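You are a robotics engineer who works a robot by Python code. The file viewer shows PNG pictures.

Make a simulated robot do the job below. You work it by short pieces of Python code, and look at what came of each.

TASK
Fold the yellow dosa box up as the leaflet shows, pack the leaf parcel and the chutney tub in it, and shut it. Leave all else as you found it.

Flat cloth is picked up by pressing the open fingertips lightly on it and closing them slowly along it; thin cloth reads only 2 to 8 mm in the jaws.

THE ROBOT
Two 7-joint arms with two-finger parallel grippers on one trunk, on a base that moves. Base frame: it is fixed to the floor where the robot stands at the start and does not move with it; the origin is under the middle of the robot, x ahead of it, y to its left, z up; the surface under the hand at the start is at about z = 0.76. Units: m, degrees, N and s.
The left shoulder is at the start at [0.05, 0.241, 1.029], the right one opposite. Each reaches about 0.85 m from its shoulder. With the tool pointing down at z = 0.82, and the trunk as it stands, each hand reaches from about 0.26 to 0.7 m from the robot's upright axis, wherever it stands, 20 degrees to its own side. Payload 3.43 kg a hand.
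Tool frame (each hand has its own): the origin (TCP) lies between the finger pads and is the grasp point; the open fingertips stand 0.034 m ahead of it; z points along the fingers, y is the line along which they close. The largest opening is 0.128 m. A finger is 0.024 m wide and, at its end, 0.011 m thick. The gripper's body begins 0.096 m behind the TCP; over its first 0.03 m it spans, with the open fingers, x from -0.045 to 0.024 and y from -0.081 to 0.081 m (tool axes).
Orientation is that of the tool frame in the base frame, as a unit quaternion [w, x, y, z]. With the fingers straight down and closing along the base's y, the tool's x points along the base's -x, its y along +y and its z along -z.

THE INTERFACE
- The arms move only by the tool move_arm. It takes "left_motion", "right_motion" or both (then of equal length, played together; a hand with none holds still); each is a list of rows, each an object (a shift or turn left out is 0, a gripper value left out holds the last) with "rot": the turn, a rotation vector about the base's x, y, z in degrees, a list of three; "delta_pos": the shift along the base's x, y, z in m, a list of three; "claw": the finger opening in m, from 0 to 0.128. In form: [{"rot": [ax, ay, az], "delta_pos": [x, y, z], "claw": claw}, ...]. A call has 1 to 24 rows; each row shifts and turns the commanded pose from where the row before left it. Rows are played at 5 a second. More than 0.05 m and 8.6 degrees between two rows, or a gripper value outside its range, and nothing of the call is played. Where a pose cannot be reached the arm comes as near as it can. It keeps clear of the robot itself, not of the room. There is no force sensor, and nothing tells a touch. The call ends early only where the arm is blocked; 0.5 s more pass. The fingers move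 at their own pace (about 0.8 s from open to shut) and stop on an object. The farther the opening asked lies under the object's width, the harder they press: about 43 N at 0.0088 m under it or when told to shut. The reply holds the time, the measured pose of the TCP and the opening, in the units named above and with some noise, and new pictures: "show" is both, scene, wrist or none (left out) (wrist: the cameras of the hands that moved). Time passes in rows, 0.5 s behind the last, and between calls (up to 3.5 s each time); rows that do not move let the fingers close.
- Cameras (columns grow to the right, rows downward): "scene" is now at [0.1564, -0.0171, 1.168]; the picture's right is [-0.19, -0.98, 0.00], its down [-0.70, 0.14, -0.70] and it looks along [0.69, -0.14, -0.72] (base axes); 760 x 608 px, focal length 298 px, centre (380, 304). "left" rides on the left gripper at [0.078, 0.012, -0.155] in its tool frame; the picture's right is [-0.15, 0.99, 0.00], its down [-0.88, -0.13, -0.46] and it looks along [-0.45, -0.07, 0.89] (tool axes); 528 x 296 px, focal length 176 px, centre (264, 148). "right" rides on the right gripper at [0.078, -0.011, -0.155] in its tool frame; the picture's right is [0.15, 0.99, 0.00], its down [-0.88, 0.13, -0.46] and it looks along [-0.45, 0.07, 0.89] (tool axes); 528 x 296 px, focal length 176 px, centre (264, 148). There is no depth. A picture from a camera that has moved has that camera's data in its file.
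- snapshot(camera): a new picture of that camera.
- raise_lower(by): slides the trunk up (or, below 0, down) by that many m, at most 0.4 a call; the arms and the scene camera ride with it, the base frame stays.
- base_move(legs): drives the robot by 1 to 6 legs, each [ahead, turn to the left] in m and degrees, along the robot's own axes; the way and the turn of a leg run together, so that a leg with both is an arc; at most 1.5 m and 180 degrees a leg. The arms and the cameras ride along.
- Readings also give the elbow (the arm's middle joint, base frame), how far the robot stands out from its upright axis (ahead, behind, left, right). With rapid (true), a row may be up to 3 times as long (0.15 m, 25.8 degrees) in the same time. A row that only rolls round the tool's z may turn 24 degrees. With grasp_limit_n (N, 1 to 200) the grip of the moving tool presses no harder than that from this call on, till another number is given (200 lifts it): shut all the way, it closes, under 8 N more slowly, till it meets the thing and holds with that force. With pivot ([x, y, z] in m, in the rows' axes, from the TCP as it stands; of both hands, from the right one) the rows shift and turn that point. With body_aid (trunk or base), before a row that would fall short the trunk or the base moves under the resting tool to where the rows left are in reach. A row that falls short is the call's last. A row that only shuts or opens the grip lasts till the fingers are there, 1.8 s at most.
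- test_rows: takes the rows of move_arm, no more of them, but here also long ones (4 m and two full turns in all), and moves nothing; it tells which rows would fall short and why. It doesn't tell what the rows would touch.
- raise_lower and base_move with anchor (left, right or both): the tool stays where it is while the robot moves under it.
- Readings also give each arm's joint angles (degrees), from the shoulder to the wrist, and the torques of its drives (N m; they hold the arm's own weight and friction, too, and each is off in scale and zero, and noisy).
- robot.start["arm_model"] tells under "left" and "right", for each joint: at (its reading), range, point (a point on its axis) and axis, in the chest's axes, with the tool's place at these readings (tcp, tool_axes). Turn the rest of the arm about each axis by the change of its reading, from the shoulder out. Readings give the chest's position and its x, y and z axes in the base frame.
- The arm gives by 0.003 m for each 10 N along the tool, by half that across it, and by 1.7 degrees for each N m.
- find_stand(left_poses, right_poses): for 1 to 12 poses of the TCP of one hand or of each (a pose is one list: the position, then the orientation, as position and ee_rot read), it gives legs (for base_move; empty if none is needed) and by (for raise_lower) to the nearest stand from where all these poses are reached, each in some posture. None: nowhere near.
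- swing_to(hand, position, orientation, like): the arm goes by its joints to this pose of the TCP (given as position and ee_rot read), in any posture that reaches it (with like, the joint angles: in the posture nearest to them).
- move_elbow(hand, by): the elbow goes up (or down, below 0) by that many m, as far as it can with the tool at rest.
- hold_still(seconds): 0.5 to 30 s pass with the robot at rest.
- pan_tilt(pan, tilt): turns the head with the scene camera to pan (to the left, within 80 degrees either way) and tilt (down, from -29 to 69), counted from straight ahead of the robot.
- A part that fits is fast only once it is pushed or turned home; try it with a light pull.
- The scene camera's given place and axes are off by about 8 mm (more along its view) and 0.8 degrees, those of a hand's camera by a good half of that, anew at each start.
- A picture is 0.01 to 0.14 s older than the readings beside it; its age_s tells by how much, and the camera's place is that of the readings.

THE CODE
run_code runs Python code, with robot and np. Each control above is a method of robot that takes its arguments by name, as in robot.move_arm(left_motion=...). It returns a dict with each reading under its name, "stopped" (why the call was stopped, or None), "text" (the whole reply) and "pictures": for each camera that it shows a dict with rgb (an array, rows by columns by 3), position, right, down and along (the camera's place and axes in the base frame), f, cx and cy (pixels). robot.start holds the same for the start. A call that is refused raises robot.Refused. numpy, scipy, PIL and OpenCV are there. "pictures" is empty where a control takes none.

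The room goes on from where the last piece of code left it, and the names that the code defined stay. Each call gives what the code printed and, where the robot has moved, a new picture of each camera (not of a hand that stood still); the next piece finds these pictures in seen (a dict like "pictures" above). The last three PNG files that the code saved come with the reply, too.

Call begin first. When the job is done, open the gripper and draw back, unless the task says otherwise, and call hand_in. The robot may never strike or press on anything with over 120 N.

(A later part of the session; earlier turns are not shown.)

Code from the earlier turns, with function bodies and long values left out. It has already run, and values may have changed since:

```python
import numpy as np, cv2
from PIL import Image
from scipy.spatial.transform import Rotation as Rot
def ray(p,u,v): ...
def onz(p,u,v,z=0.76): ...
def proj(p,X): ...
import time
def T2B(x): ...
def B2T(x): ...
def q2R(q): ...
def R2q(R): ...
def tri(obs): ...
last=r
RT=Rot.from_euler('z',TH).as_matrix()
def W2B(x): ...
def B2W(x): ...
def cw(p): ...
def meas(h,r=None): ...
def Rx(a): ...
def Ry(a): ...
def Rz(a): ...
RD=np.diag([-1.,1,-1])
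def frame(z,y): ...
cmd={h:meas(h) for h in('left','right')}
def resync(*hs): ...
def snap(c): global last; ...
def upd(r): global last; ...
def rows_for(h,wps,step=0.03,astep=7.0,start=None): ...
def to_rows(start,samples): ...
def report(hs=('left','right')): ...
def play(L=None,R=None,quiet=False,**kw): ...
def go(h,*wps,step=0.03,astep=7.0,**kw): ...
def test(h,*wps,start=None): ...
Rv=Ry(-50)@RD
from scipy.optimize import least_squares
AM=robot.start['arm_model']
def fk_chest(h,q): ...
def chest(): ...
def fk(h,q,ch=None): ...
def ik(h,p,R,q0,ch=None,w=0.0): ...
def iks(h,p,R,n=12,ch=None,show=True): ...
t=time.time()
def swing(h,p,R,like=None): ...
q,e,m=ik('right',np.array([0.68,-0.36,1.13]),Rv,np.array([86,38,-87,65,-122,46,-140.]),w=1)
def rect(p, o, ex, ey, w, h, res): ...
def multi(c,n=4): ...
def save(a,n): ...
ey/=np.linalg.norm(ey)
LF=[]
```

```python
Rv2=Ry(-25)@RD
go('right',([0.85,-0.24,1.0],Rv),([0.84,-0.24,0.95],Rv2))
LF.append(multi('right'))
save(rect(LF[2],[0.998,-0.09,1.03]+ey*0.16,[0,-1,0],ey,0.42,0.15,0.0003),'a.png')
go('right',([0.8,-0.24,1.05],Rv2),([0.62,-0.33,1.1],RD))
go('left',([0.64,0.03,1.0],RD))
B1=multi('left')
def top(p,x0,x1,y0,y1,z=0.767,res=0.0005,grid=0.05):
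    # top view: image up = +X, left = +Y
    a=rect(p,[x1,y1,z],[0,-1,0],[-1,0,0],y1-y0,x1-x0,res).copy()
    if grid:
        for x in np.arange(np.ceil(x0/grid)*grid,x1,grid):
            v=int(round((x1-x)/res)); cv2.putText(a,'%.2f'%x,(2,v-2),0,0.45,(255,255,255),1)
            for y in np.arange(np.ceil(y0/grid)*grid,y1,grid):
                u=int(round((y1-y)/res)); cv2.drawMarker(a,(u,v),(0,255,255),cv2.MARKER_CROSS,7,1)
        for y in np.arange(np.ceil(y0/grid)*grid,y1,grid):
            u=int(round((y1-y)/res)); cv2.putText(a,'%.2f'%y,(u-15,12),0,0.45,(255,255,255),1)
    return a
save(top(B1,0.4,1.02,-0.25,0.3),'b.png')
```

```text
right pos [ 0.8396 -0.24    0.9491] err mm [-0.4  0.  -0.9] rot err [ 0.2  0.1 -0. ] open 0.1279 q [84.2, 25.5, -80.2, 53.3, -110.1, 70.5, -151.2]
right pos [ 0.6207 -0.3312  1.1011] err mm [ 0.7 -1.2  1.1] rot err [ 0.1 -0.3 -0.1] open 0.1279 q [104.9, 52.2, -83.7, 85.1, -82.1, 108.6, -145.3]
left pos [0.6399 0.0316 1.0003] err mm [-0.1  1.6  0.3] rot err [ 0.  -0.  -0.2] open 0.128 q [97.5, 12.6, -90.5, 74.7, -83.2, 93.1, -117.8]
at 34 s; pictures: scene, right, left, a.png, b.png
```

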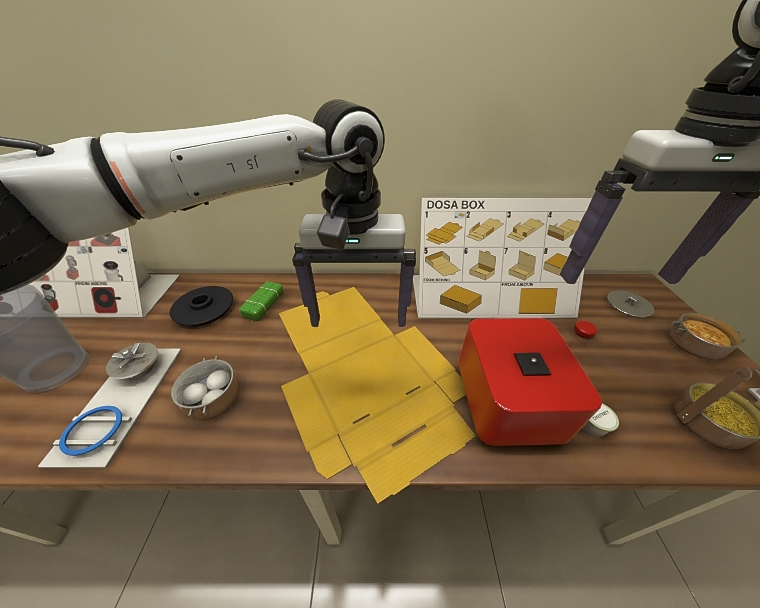

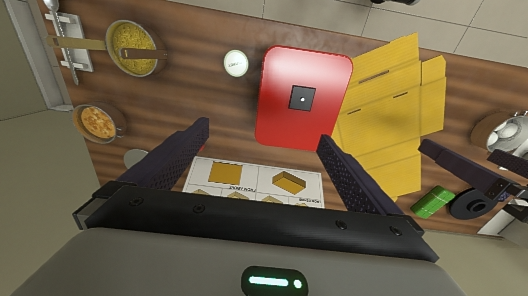

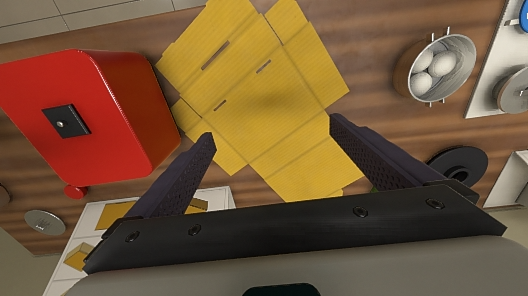

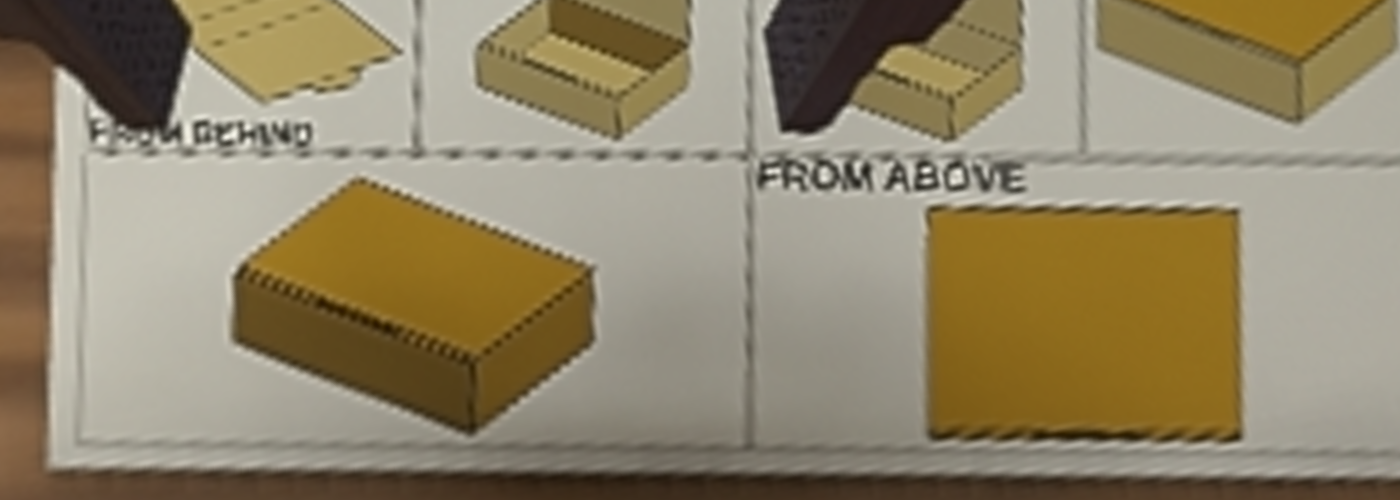

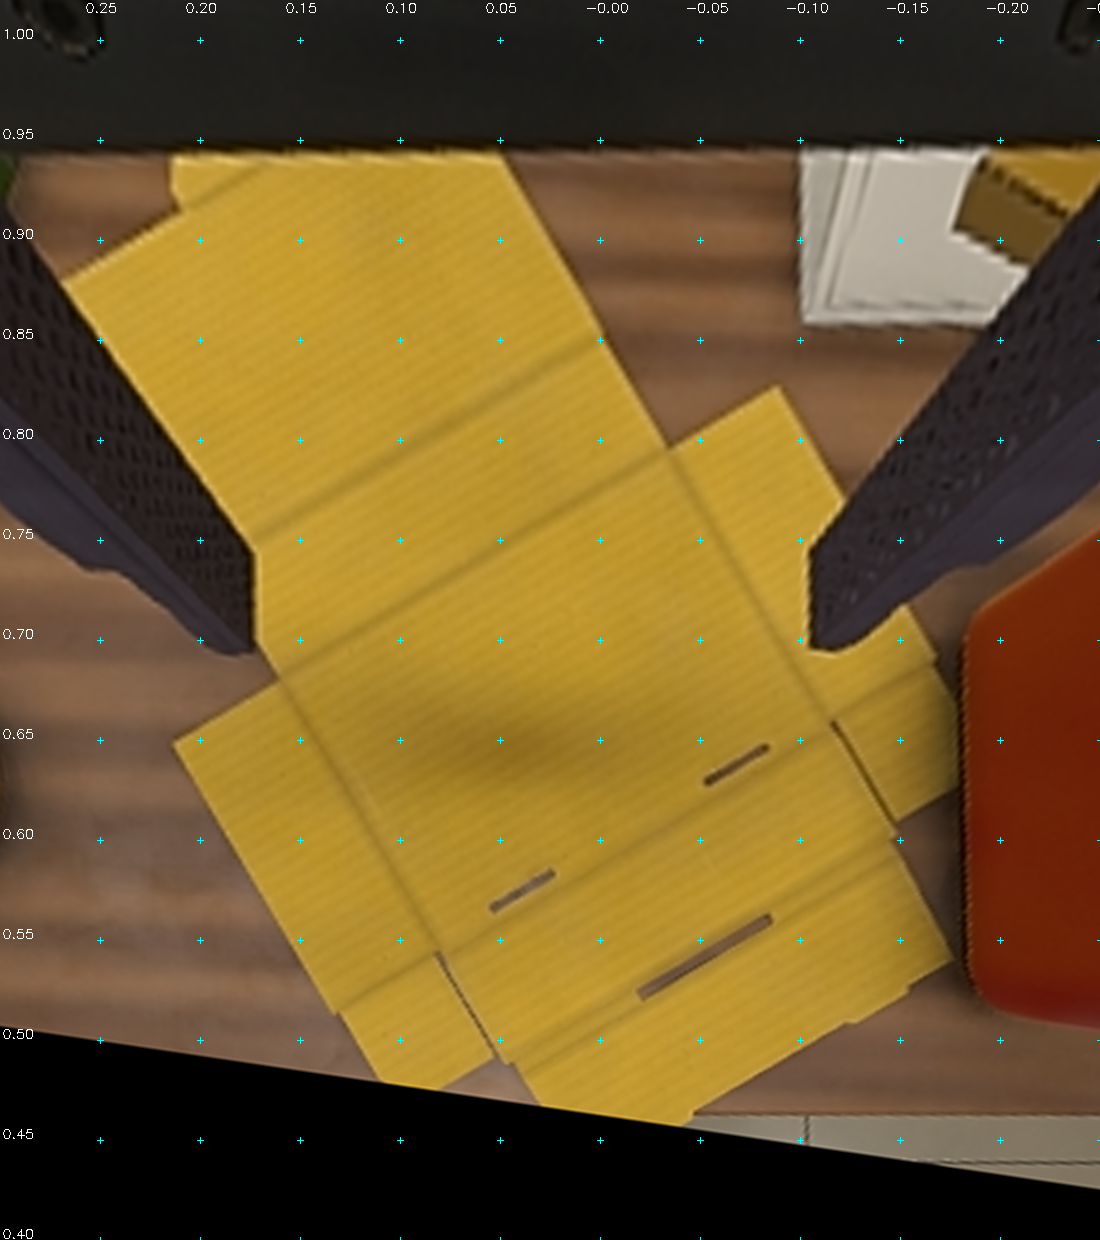

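```python
CAL=[]
def calshot(h,n=3):
    ps=[];ms=[]
    for i in range(n):
        r=robot.snapshot(camera=h); ps.append(cw(r['pictures'][h]))
    q=dict(ps[-1]); q['rgb']=np.mean([p['rgb'].astype(float) for p in ps],0).round().astype(np.uint8)
    for k in('position','right','down','along'): q[k]=np.mean([p[k] for p in ps],0)
    q['cam']=h; CAL.append(q); return q
print(robot.snapshot(camera='left')['text'])
poses=[([0.58,0.03,0.95],Rz(30)@RD),([0.55,-0.02,0.87],Rz(30)@RD),([0.68,0.06,0.87],Rz(30)@RD),([0.82,0.14,0.9],Rz(30)@Ry(-15)@RD),([0.68,0.1,0.95],Rz(-45)@RD),([0.62,0.04,0.9],Rz(-90)@RD),([0.6,0.06,0.97],Rz(-20)@Ry(15)@RD)]
test('left',*poses)
```

```text
taken
left hand would fall short: row 6, 7 (row 6: joint 7 at its end (1 is at the shoulder); short by 0.099 m and 46.0 degrees; another posture of the arm reaches the last pose; with body_aid the robot looks for a place from which the rows are in reach)
at 34 s; pictures: scene
```

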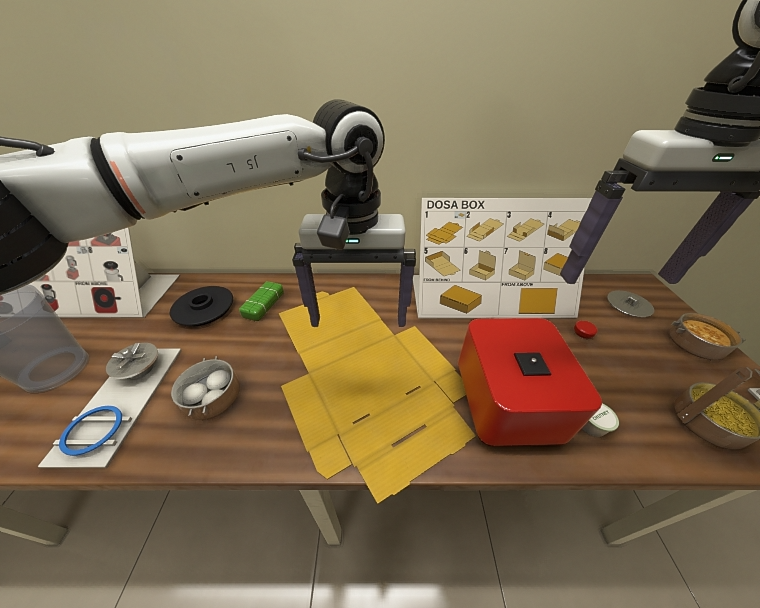

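```python
poses=[([0.58,0.03,0.95],Rz(30)@RD),([0.55,-0.02,0.87],Rz(30)@RD),([0.68,0.06,0.87],Rz(30)@RD),([0.82,0.14,0.9],Rz(30)@Ry(-15)@RD),([0.68,0.1,0.95],Rz(-35)@RD),([0.62,0.08,0.97],Rz(90)@RD),([0.62,0.06,0.93],Rz(170)@RD),([0.6,0.06,1.0],Rz(90)@RD),([0.6,0.06,1.0],Rz(0)@Ry(10)@RD)]
r=test('left',*poses)
if 'every row' in r['text']:
    for w in poses:
        if not go('left',w,step=0.04,astep=8.4): break
        calshot('left')
ims=[c['rgb'] for c in CAL]
while len(ims)%3: ims.append(ims[0]*0)
save(np.vstack([np.hstack(ims[i:i+3]) for i in range(0,len(ims),3)]),'a.png')
```

```text
every row is in reach
left pos [0.5802 0.0334 0.9515] err mm [0.2 3.4 1.5] rot err [-0.1 -0.1  0.2] open 0.128 q [94.1, 18.0, -94.4, 92.4, -86.3, 86.6, -75.7]
left pos [ 0.5492 -0.0191  0.8684] err mm [-0.8  0.9 -1.6] rot err [-0.1  0.1 -0.1] open 0.128 q [86.2, 9.3, -99.5, 90.1, -93.7, 79.9, -68.6]
left pos [0.6806 0.0609 0.8707] err mm [0.6 0.9 0.7] rot err [-0.2  0.3 -0.4] open 0.128 q [85.7, 12.0, -97.4, 64.0, -89.7, 80.7, -97.9]
left pos [0.8194 0.1426 0.9   ] err mm [-0.6  2.6  0. ] rot err [-0.   0.3 -0. ] open 0.128 q [86.8, -0.2, -99.1, 24.7, -95.6, 75.1, -122.8]
left pos [0.6791 0.1012 0.9512] err mm [-0.9  1.2  1.2] rot err [-0.2  0.1 -0.3] open 0.128 q [93.1, 19.6, -94.4, 71.2, -85.9, 87.7, -163.7]
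left pos [0.6195 0.0805 0.9687] err mm [-0.5  0.5 -1.3] rot err [-0.  -0.1 -0.1] open 0.128 q [99.9, 22.7, -98.8, 87.4, -80.7, 85.6, -26.3]
left pos [0.6189 0.0617 0.9289] err mm [-1.1  1.7 -1.1] rot err [-0.1 -0.   0.1] open 0.128 q [97.0, 18.8, -103.3, 85.4, -82.4, 79.6, 55.2]
left pos [0.5988 0.0601 1.0001] err mm [-1.2  0.1  0.1] rot err [ 0.1 -0.  -0.1] open 0.128 q [100.6, 21.0, -94.9, 89.7, -80.1, 89.1, -21.9]
left pos [0.6002 0.0605 0.9987] err mm [ 0.2  0.5 -1.3] rot err [ 0.1 -0.1 -0.3] open 0.128 q [95.0, 17.5, -88.7, 78.6, -77.1, 98.4, -118.0]
at 52 s; pictures: scene, left, a.png
```

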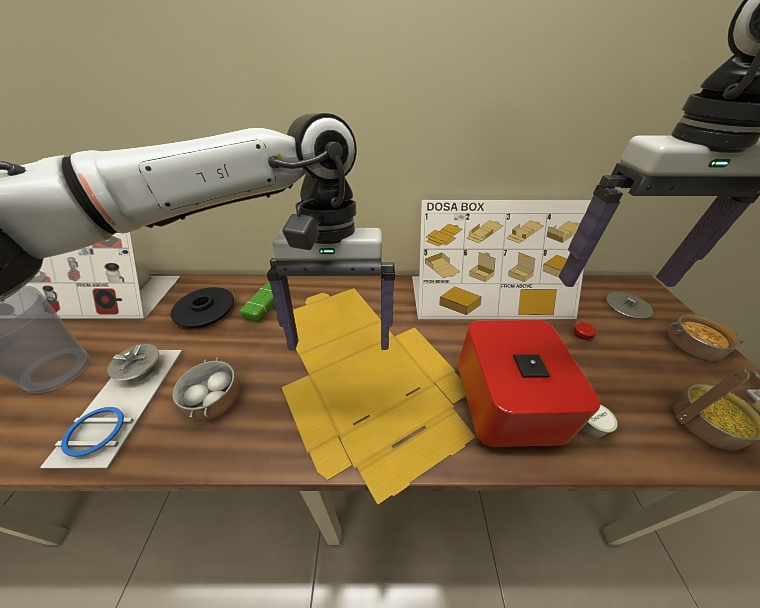

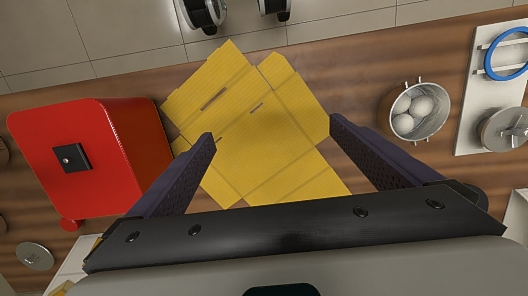

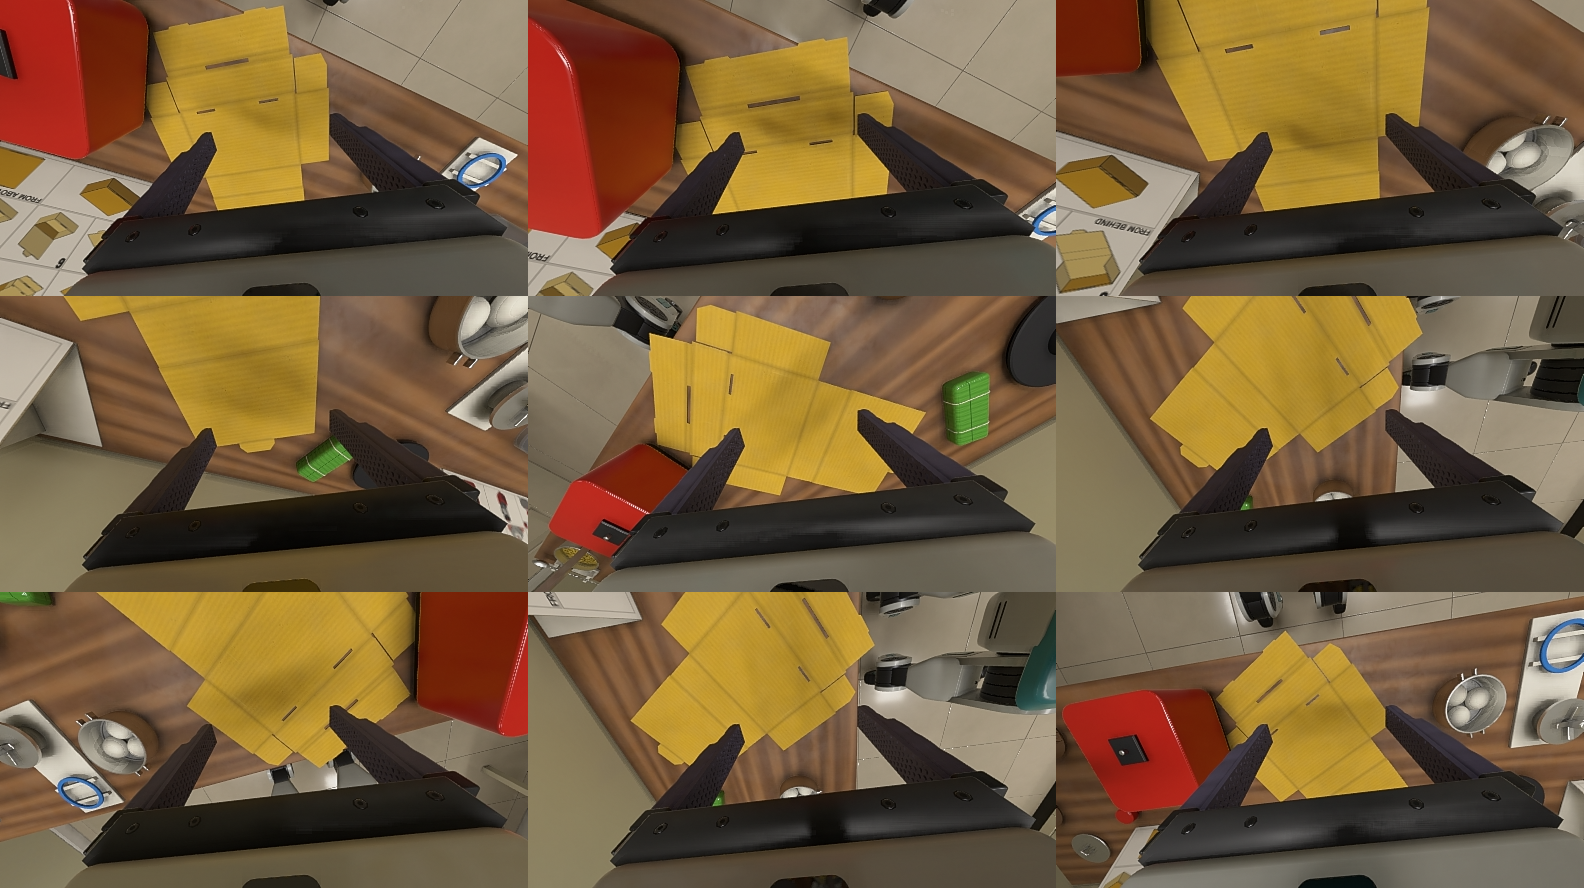

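```python
go('left',([0.52,0.36,1.05],RD),step=0.045)
poses=[([0.6,-0.03,1.03],Rz(0)@RD),([0.58,0.03,0.95],Rz(25)@RD),([0.56,0.03,0.89],Rz(10)@RD),([0.68,0.04,0.9],Rz(10)@RD),([0.66,0.04,0.99],Rz(-45)@RD),([0.62,0.02,0.99],Rz(-90)@RD),([0.62,0.04,0.97],Rz(-170)@RD),([0.6,0.0,1.03],Rz(-90)@RD),([0.6,0.0,1.03],Rz(0)@Ry(-10)@RD)]
r=test('right',*poses)
n0=len(CAL)
if 'every row' in r['text']:
    for w in poses:
        if not go('right',w,step=0.04,astep=8.4): break
        calshot('right')
ims=[c['rgb'] for c in CAL[n0:]]
while len(ims)%3: ims.append(ims[0]*0)
if ims: save(np.vstack([np.hstack(ims[i:i+3]) for i in range(0,len(ims),3)]),'a.png')
```

```text
left pos [0.5182 0.3595 1.0465] err mm [-1.8 -0.5 -3.5] rot err [-0.4  0.2 -0. ] open 0.128 q [101.6, 73.6, -84.3, 111.8, -80.2, 104.2, -140.4]
every row is in reach
right pos [ 0.6001 -0.0272  1.0308] err mm [0.1 2.8 0.8] rot err [-0.3  0.  -0.1] open 0.1279 q [99.8, 14.2, -87.9, 83.8, -81.2, 95.6, -109.8]
right pos [0.582  0.0313 0.9515] err mm [2.  1.3 1.5] rot err [0.2 0.1 0.2] open 0.1279 q [92.0, 5.8, -91.8, 81.5, -87.6, 88.7, -129.6]
right pos [0.5609 0.0311 0.8921] err mm [0.9 1.1 2.1] rot err [ 0.1  0.2 -0. ] open 0.1279 q [86.7, 6.3, -96.0, 85.8, -92.7, 83.3, -110.3]
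right pos [0.6827 0.0408 0.8999] err mm [ 2.7  0.8 -0.1] rot err [0.  0.4 0.2] open 0.1279 q [86.3, -8.1, -93.9, 43.0, -89.6, 85.2, -139.1]
right pos [0.66   0.0389 0.99  ] err mm [-0.  -1.1  0. ] rot err [ 0.  -0.1 -0. ] open 0.1279 q [95.3, -3.5, -90.3, 54.7, -85.6, 92.5, -76.8]
right pos [0.6209 0.0189 0.9892] err mm [ 0.9 -1.1 -0.8] rot err [ 0.  -0.3 -0.4] open 0.1279 q [96.0, 4.8, -90.8, 72.1, -84.4, 91.5, -22.3]
right pos [0.6211 0.0404 0.9703] err mm [1.1 0.4 0.3] rot err [-0.2  0.  -0.3] open 0.1279 q [95.4, 0.9, -93.7, 68.7, -83.7, 88.8, 57.7]
right pos [ 0.6004 -0.0006  1.0289] err mm [ 0.4 -0.6 -1.1] rot err [ 0.1 -0.1 -0.2] open 0.1279 q [99.9, 9.8, -88.3, 80.1, -81.2, 94.9, -19.2]
right pos [ 0.6    -0.0008  1.0294] err mm [-0.  -0.8 -0.6] rot err [0.1 0.1 0.1] open 0.1279 q [99.8, 12.5, -87.6, 90.5, -90.2, 92.3, -102.0]
at 70 s; pictures: scene, right, left, a.png
```

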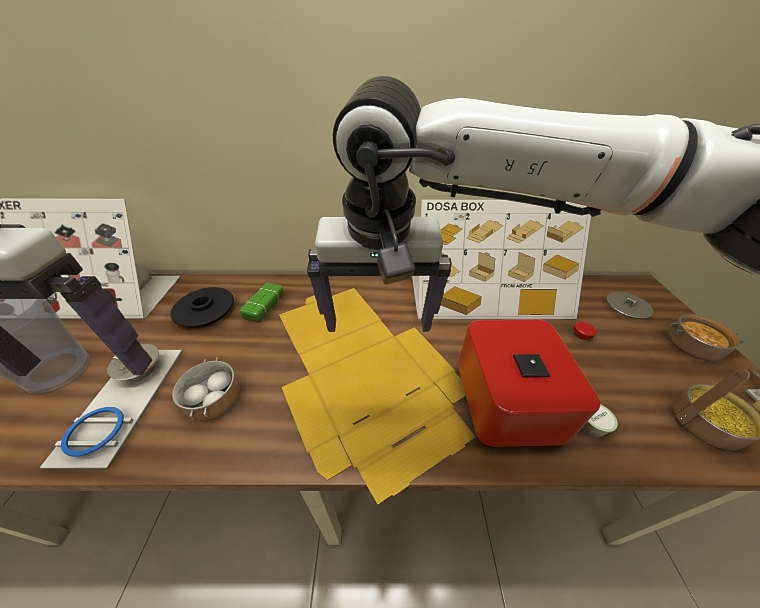

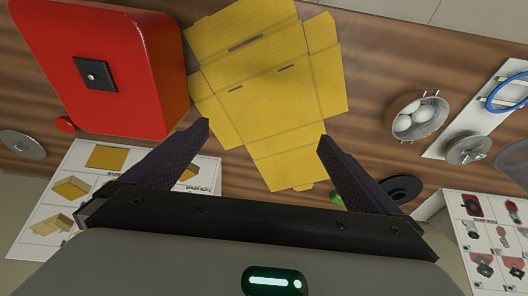

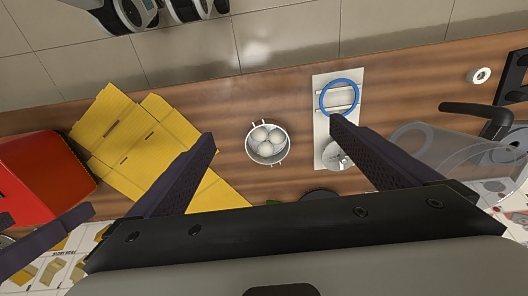

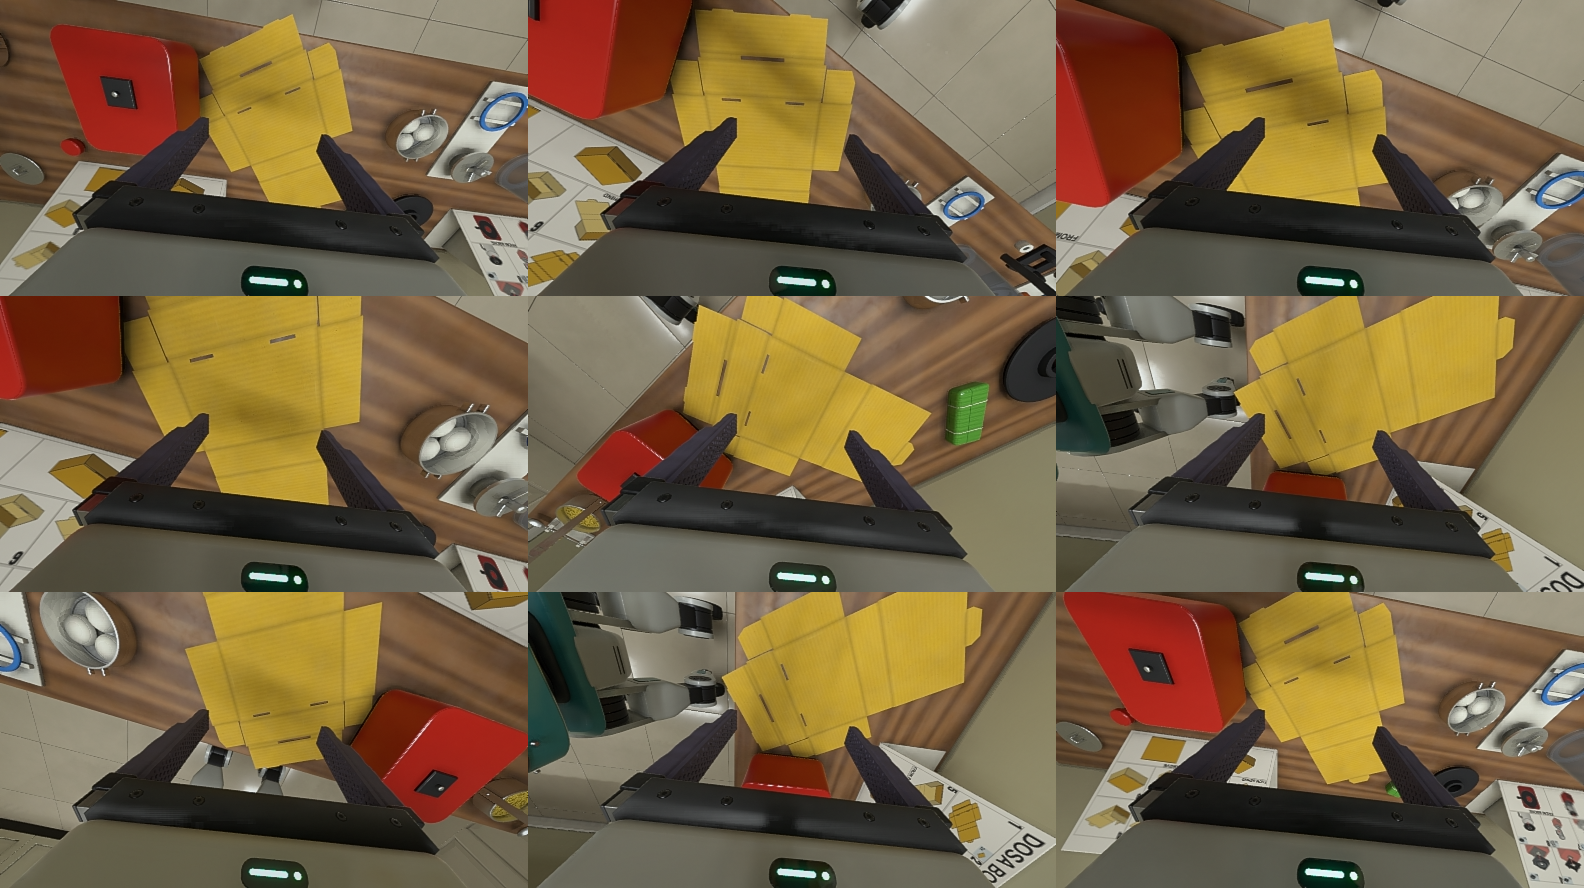

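```python
go('right',([0.5,-0.36,1.05],RD),step=0.045)
SC=multi('scene'); SC['cam']='scene'
BP=np.array([0.6025,-0.0165,30.5]); ZT=0.767
def bl2w(uvz,BP_=None,z0=None):
    b=BP if BP_ is None else BP_
    return np.asarray(uvz,float)@Rz(b[2]).T+[b[0],b[1],ZT if z0 is None else z0]
def btop(p,u0,u1,v0,v1,z=0,res=0.0003,grid=0.02):
    o=bl2w([u1,v1,z]); R=Rz(BP[2])
    a=rect(p,o,-R[:,1],-R[:,0],v1-v0,u1-u0,res).copy()
    if grid:
        for x in np.arange(np.ceil(u0/grid)*grid,u1,grid):
            v=int(round((u1-x)/res)); cv2.putText(a,'%d'%round(x*1000),(2,v-2),0,0.45,(255,255,255),1)
            for y in np.arange(np.ceil(v0/grid)*grid,v1,grid):
                u=int(round((v1-y)/res)); cv2.drawMarker(a,(u,v),(0,0,255),cv2.MARKER_CROSS,5,1)
        for y in np.arange(np.ceil(v0/grid)*grid,v1,grid):
            u=int(round((v1-y)/res)); cv2.putText(a,'%d'%round(y*1000),(u-15,12),0,0.45,(255,255,255),1)
    return a
save(btop(CAL[10],-0.16,0.18,-0.2,0.2),'a.png')
save(btop(CAL[14],0.14,0.44,-0.2,0.2),'b.png')
```

```text
right pos [ 0.4984 -0.3614  1.0499] err mm [-1.6 -1.4 -0.1] rot err [ 0.2 -0.3  0.3] open 0.1279 q [100.2, 76.2, -81.7, 116.2, -79.4, 104.9, -138.7]
at 72 s; pictures: scene, right, a.png, b.png
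```

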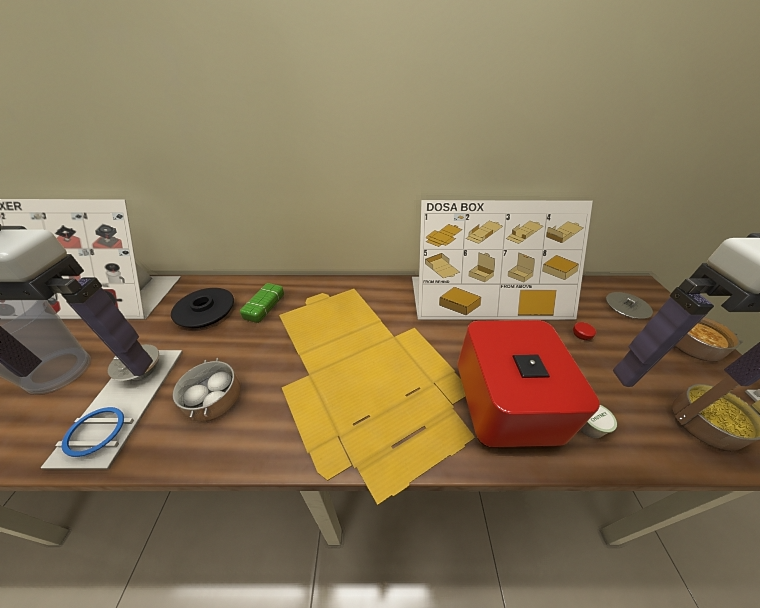

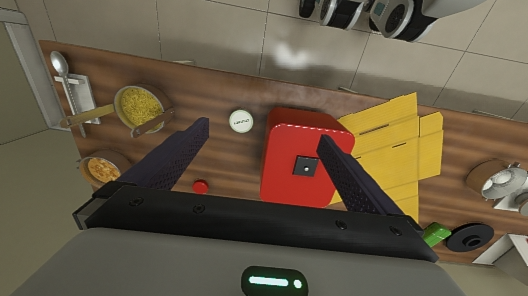

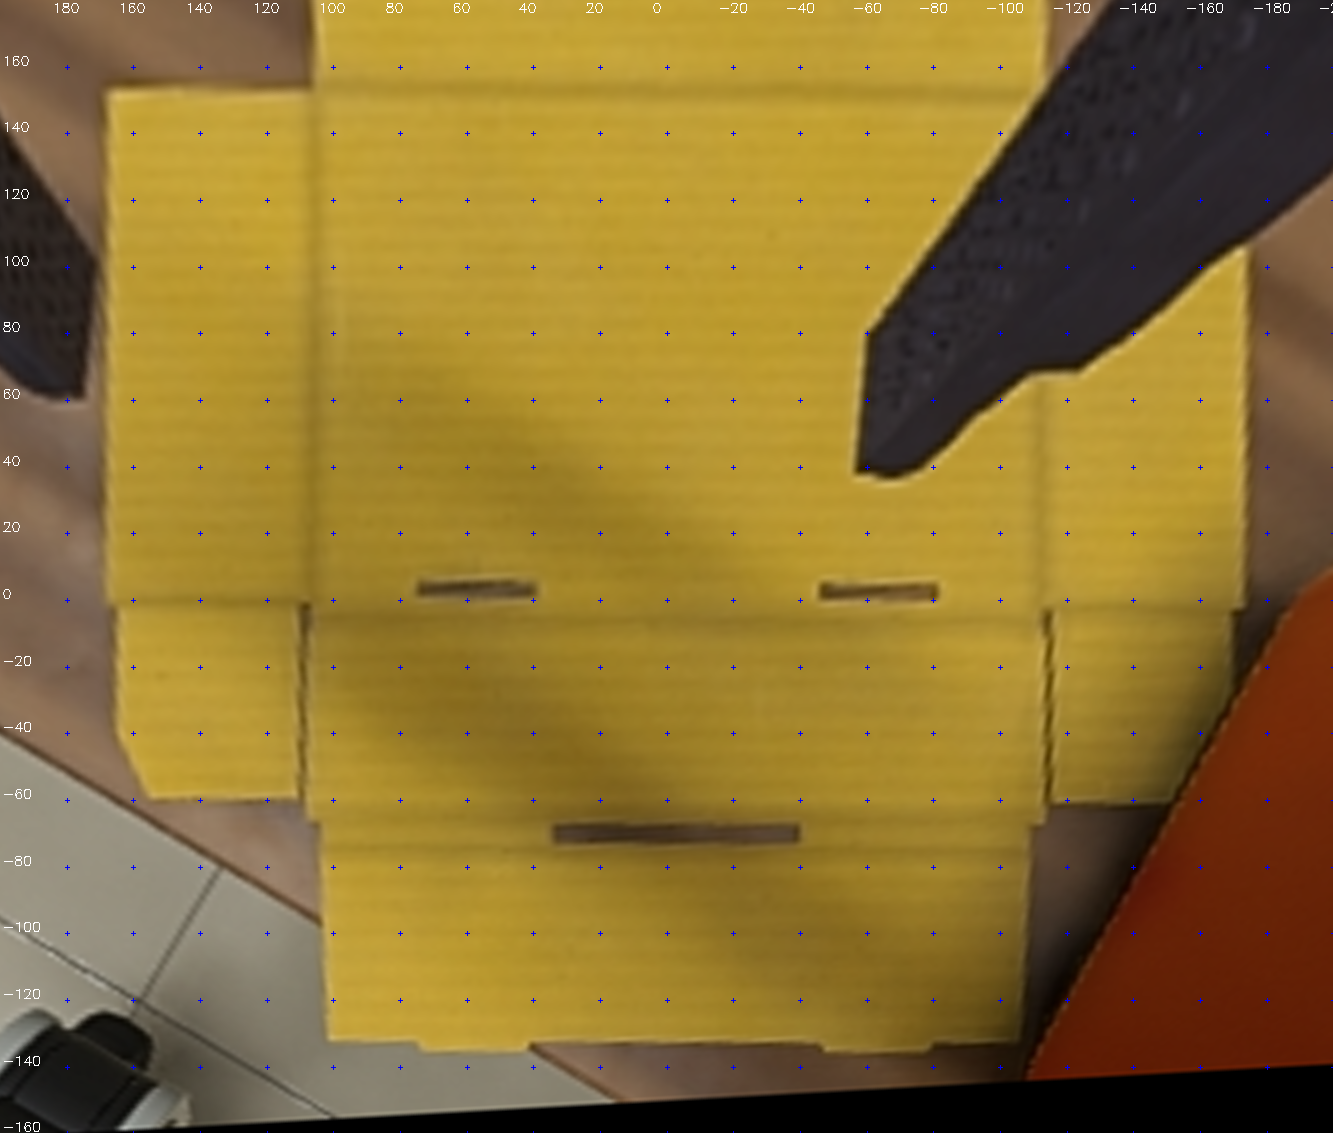

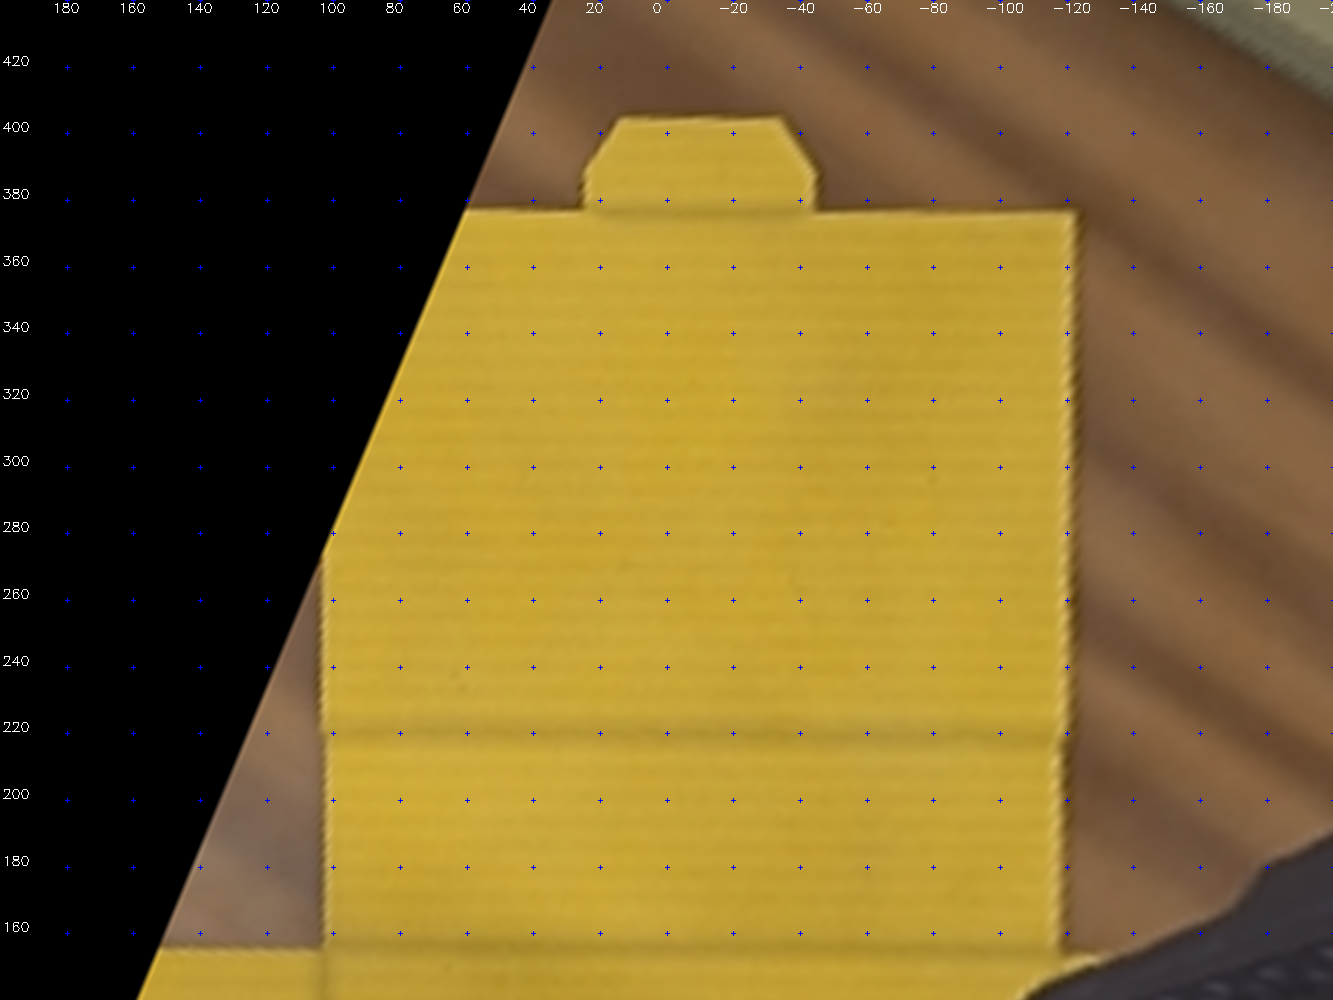

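```python
from scipy.ndimage import map_coordinates
def yness(rgb):
    f=rgb.astype(float); return f[...,1]-f[...,2]
def corr(p,c):
    # c: 3 shift (m, camera axes), 3 rotation (deg, camera axes)
    A=np.stack([p['right'],p['down'],p['along']],1); U,_,Vt=np.linalg.svd(A); A=U@Vt
    q=dict(p); q['position']=p['position']+A@c[:3]; A2=A@Rot.from_rotvec(c[3:6],degrees=True).as_matrix()
    q['right'],q['down'],q['along']=A2.T; return q
D0=dict(ws=0.1715,ub=0.158,ue=-0.055,we=0.168,wf=0.106,uf=-0.127,wb=0.110,wl=0.112,ul=0.380,ut=0.408)
dk=list(D0)
def edges(D):
    E=[]
    for s in(1,-1):
        E+=[((0.012,s*D['ws']),(0.15,s*D['ws']),(0,s)),((D['ub'],s*0.118),(D['ub'],s*0.165),(1,0)),((D['ue'],s*0.118),(D['ue'],s*0.152),(-1,0)),((-0.003,s*D['we']),(-0.03,s*D['we']),(0,s)),
            ((-0.075,s*D['wf']),(-0.12,s*D['wf']),(0,s)),((D['uf'],s*0.005),(D['uf'],s*0.035),(-1,0)),((D['uf'],s*0.082),(D['uf'],s*0.1),(-1,0)),
            ((0.166,s*D['wb']),(0.215,s*D['wb']),(0,s)),((0.23,s*D['wl']),(0.372,s*D['wl']),(0,s)),((D['ul'],s*0.042),(D['ul'],s*0.105),(1,0)),((D['ut'],s*0.003),(D['ut'],s*0.018),(1,0))]
    return E
def esamples(D):
    P=[];N=[]
    for a,b,n in edges(D):
        k=max(2,int(np.hypot(a[0]-b[0],a[1]-b[1])/0.012+0.5)) if False else 5
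        for t in np.linspace(0,1,k): P.append([a[0]+(b[0]-a[0])*t,a[1]+(b[1]-a[1])*t,0]); N.append([n[0],n[1],0])
    return np.array(P),np.array(N,float)
def find_edges(p,Pw,Nw,rng=6):
    Y=yness(p['rgb']); G=p['rgb'].astype(float); H,Wd=Y.shape
    uv=proj(p,Pw); Tw=np.cross(Nw,[0,0,1]); tv=proj(p,Pw+Tw*0.001)-uv; nv=proj(p,Pw+Nw*0.001)-uv
    n=np.stack([tv[:,1],-tv[:,0]],1); n/=np.linalg.norm(n,axis=1)[:,None]; n*=np.sign((n*nv).sum(1))[:,None]
    out=[]; ts=np.arange(-rng,rng+0.01,0.25)
    for i in range(len(uv)):
        if (Pw[i]-p['position'])@p['along']<0.05 or not(rng<uv[i,0]<Wd-rng and rng<uv[i,1]<H-rng): continue
        q=uv[i]+ts[:,None]*n[i]; y=map_coordinates(Y,[q[:,1],q[:,0]],order=1)
        yi,yo=y[:4].mean(),y[-4:].mean()
        co=[map_coordinates(G[...,k],[q[-4:,1],q[-4:,0]],order=1).mean() for k in range(3)]
        if yi<70 or yo>45 or co[0]<65 or co[0]>2.2*co[1]: continue
        k=np.where(y<(yi+yo)/2)[0][0]; t=ts[k-1]+0.25*(y[k-1]-(yi+yo)/2)/(y[k-1]-y[k])
        out.append((i,uv[i]+t*n[i],n[i]))
    return out
views=CAL+[SC]
ci={'left':0,'right':1,'scene':2}
x=np.r_[0.597,-0.022,30.3,0.767,[D0[k] for k in dk],np.zeros(18)]
def unpack(x): return x[:3],x[3],dict(zip(dk,x[4:14])),x[14:].reshape(3,6)
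for it,rng in enumerate([9,7,5,4]):
    b,z,D,C=unpack(x); Pm,Nm=esamples(D); obs=[]
    for v in views: obs.append(find_edges(corr(v,C[ci[v['cam']]]),bl2w(Pm,b,z),Nm@Rz(b[2]).T,rng))
    def res(x):
        b,z,D,C=unpack(x); Pw=bl2w(esamples(D)[0],b,z); r=[]
        for v,o in zip(views,obs):
            if not o: continue
            uv=proj(corr(v,C[ci[v['cam']]]),Pw[[a[0] for a in o]]); r.append(((uv-np.array([a[1] for a in o]))*np.array([a[2] for a in o])).sum(1))
        return np.r_[np.concatenate(r),(C/[0.004,0.004,0.004,0.5,0.5,0.5]).ravel()*0.7]
    s=least_squares(res,x,loss='soft_l1',f_scale=0.7,x_scale=np.r_[.001,.001,.1,.001,[.001]*10,[.001,.001,.001,.1,.1,.1]*3]); x=s.x
    print(len(s.fun),np.sqrt(np.mean(s.fun**2)),np.median(np.abs(s.fun)))
b,z,D,C=unpack(x); print(b,z,{k:round(v*1000,1) for k,v in D.items()}); print(C)
```

```text
1092 0.6328604250971707 0.2608209925565499
663 0.36652278500530416 0.16661287679841885
653 0.38218190190072066 0.17130866508001555
662 0.38484217413961813 0.15460818235841584
[ 0.7921  0.0863 30.452 ] 0.7619771349721398 {'ws': np.float64(171.5), 'ub': np.float64(-60.6), 'ue': np.float64(-276.7), 'we': np.float64(3097.6), 'wf': np.float64(-142.7), 'uf': np.float64(-350.6), 'wb': np.float64(176.2), 'wl': np.float64(112.0), 'ul': np.float64(164.0), 'ut': np.float64(191.9)}
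[[-0.0077  0.0003  0.0072  0.045   0.0688  0.1138]
 [ 0.0006 -0.0021 -0.0023 -0.1269 -0.2734 -0.4014]
 [ 0.0001  0.0029  0.0083  0.1781  0.245   0.014 ]]
at 72 s; pictures: none, as the robot has not moved
```

```python
x=np.r_[0.597,-0.022,30.4,0.763,[D0[k] for k in dk],np.zeros(18)]
for it,rng in enumerate([9,7,5,4]):
    b,z,D,C=unpack(x); Pm,Nm=esamples(D); obs=[]
    for v in views: obs.append(find_edges(corr(v,C[ci[v['cam']]]),bl2w(Pm,b,z),Nm@Rz(b[2]).T,rng))
    def res(x):
        b,z,D,C=unpack(x); Pw=bl2w(esamples(D)[0],b,z); r=[]
        for v,o in zip(views,obs):
            if not o: continue
            uv=proj(corr(v,C[ci[v['cam']]]),Pw[[a[0] for a in o]]); r.append(((uv-np.array([a[1] for a in o]))*np.array([a[2] for a in o])).sum(1))
        return np.r_[np.concatenate(r),(C/[0.004,0.004,0.004,0.5,0.5,0.5]).ravel()*0.7,(D['ub']-0.158)*1e4,[(D[k]-D0[k])*100 for k in dk]]
    s=least_squares(res,x,loss='soft_l1',f_scale=0.7,x_scale=np.r_[.001,.001,.1,.001,[.001]*10,[.001,.001,.001,.1,.1,.1]*3]); x=s.x
    print(len(s.fun),np.sqrt(np.mean(s.fun**2)),np.median(np.abs(s.fun)))
b,z,D,C=unpack(x); print(b,z,{k:round(float(v)*1000,1) for k,v in D.items()}); print(C)
cov=np.linalg.inv(s.jac.T@s.jac)*0.3**2; print(np.sqrt(np.diag(cov)))
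# fingertip check
for h,v in(('left',CAL[0]),('right',CAL[9])):
    print(h)
save(cv2.resize(CAL[8]['rgb'][90:200,170:370],None,fx=6,fy=6,interpolation=cv2.INTER_CUBIC),'a.png')
save(cv2.resize(CAL[16]['rgb'][90:200,170:370],None,fx=6,fy=6,interpolation=cv2.INTER_CUBIC),'b.png')
```

```text
1116 0.636271299081337 0.2906315173831643
1136 0.557900181656873 0.27947371275714855
1156 0.5202313264372455 0.286480230512436
1168 0.495104993042174 0.2771495504821909
[ 0.6033 -0.0244 30.3299] 0.7636801409154573 {'ws': 173.9, 'ub': 158.0, 'ue': -57.4, 'we': 170.8, 'wf': 107.8, 'uf': -131.0, 'wb': 111.5, 'wl': 113.0, 'ul': 382.1, 'ut': 410.0}
[[-0.006   0.0015  0.007   0.1099 -0.119   0.1905]
 [-0.001  -0.0013 -0.002  -0.1264 -0.1584 -0.1467]
 [-0.0007  0.0021  0.0093  0.1954  0.3748  0.0749]]
[0.0001 0.0001 0.0258 0.0005 0.0001 0.     0.0001 0.0001 0.0001 0.0002
 0.0001 0.0001 0.0002 0.0002 0.0002 0.0004 0.0004 0.0332 0.0281 0.0277
 0.0002 0.0003 0.0004 0.0274 0.0322 0.0283 0.0009 0.001  0.0004 0.0742
 0.0657 0.0567]
left
right
at 72 s; pictures: a.png, b.png
```

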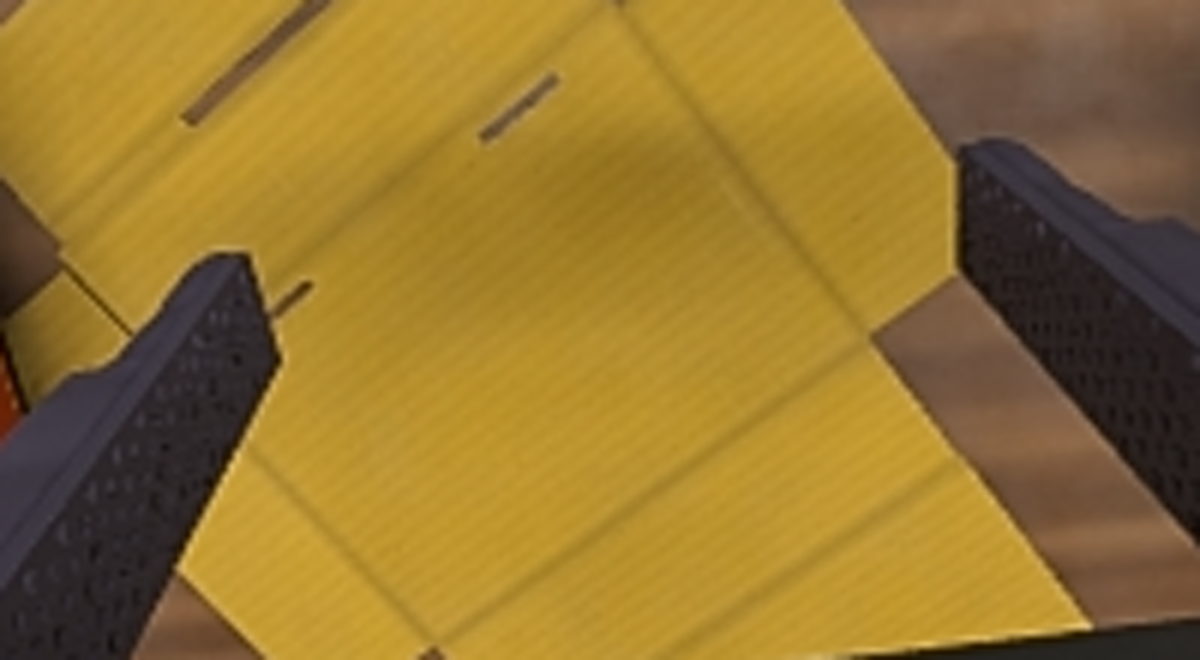

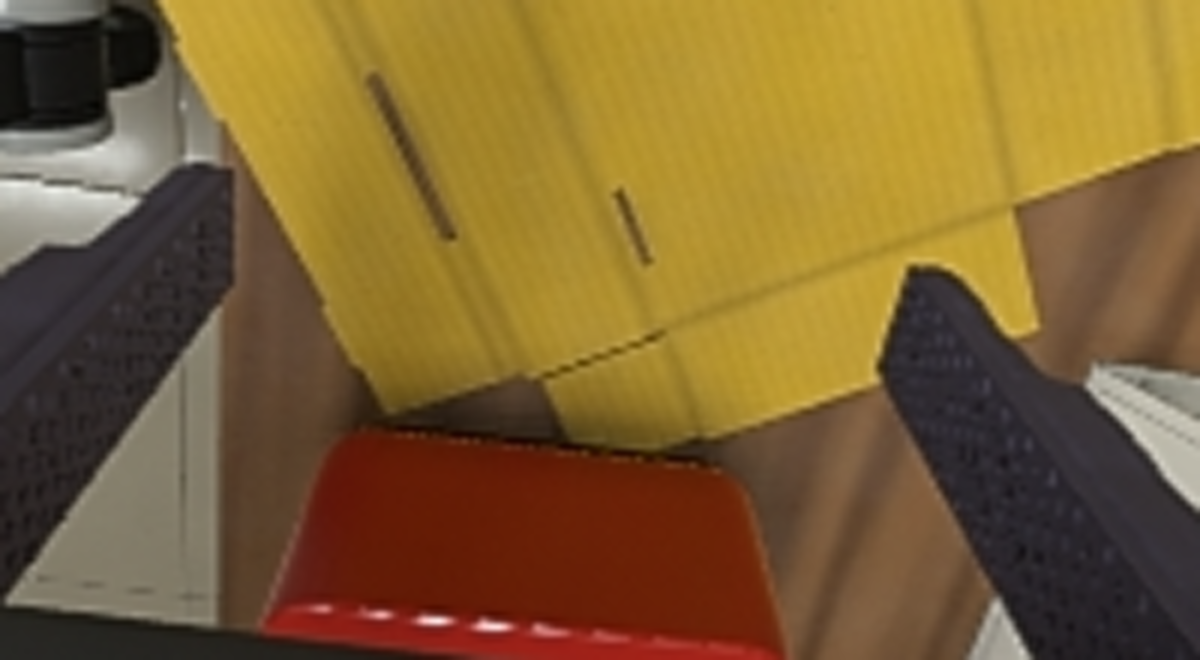

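```python
CC={k:C[i].copy() for k,i in ci.items()}; BP=b.copy(); ZT=z
for h in('left','right'):
    r=robot.snapshot(camera=h); p=cw(r['pictures'][h]); t,R=meas(h)
    tips=np.array([[sx*0.012,sy*0.064,0.034] for sy in(-1,1) for sx in(1,-1)])@R.T+t
    print(h,proj(p,tips).ravel(),proj(corr(p,CC[h]),tips).ravel())
print('left seen',[(170+(u+.5)/6-.5,90+(v+.5)/6-.5) for u,v in[(247,255),(281,358),(958,148),(958,272)]])
print('right seen',[(170+(u+.5)/6-.5,90+(v+.5)/6-.5) for u,v in[(232,168),(233,278),(908,268),(879,370)]])
acc=0;wt=0
for v in CAL:
    p=corr(v,CC[v['cam']]); a=btop(p,-0.15,0.03,-0.19,0.19,res=0.00025,grid=0).astype(float)
    m=np.zeros(v['rgb'].shape,np.uint8); g=v['rgb'].astype(int); ok=((g[...,0]>70)&(g[...,0]<2*g[...,1])).astype(np.uint8)
    ok[185:]=0; ok=cv2.morphologyEx(ok,cv2.MORPH_CLOSE,np.ones((5,5))); ok=cv2.erode(ok,np.ones((5,5)))
    pm=dict(p); pm['rgb']=np.repeat(ok[...,None]*255,3,2); w=btop(pm,-0.15,0.03,-0.19,0.19,res=0.00025,grid=0)/255.
    w=w/np.linalg.norm(p['position']-bl2w([-0.05,0,0]))**6
    acc=acc+a*w; wt=wt+w
A=(acc/np.maximum(wt,1e-6)).clip(0,255).astype(np.uint8).copy()
prof=A[:,int((0.19-0.1)/0.00025):int((0.19-0.08)/0.00025)].mean((1,2))
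for x_ in np.arange(-0.14,0.031,0.01):
    v=int(round((0.03-x_)/0.00025)); cv2.putText(A,'%d'%round(x_*1000),(2,v+4),0,0.45,(255,255,255),1)
    for y in np.arange(-0.18,0.181,0.02): cv2.drawMarker(A,(int(round((0.19-y)/0.00025)),v),(0,0,255),cv2.MARKER_CROSS,5,1)
for y in np.arange(-0.18,0.181,0.02): cv2.putText(A,'%d'%round(y*1000),(int(round((0.19-y)/0.00025))-15,30),0,0.45,(255,255,255),1)
save(A,'a.png')
S_=corr(SC,CC['scene']); save(top(S_,0.4,1.1,-0.55,0.6,z=0.761,res=0.0008),'b.png')
```

```text
left [208.7129 130.4449 214.3944 148.7013 320.6643 114.6061 320.7012 134.4677] [212.4825 129.0327 218.2243 147.9764 328.721  112.0954 328.4183 132.8104]
right [207.6323 116.1582 207.5804 135.9741 319.8518 132.0367 314.1094 150.239 ] [209.6801 117.1089 209.5149 136.6457 320.7167 133.0155 314.9452 150.987 ]
left seen [(210.75, 132.08333333333334), (216.41666666666666, 149.25), (329.25, 114.25), (329.25, 134.91666666666666)]
right seen [(208.25, 117.58333333333333), (208.41666666666666, 135.91666666666666), (320.91666666666663, 134.25), (316.08333333333337, 151.25)]
at 72 s; pictures: a.png, b.png
```

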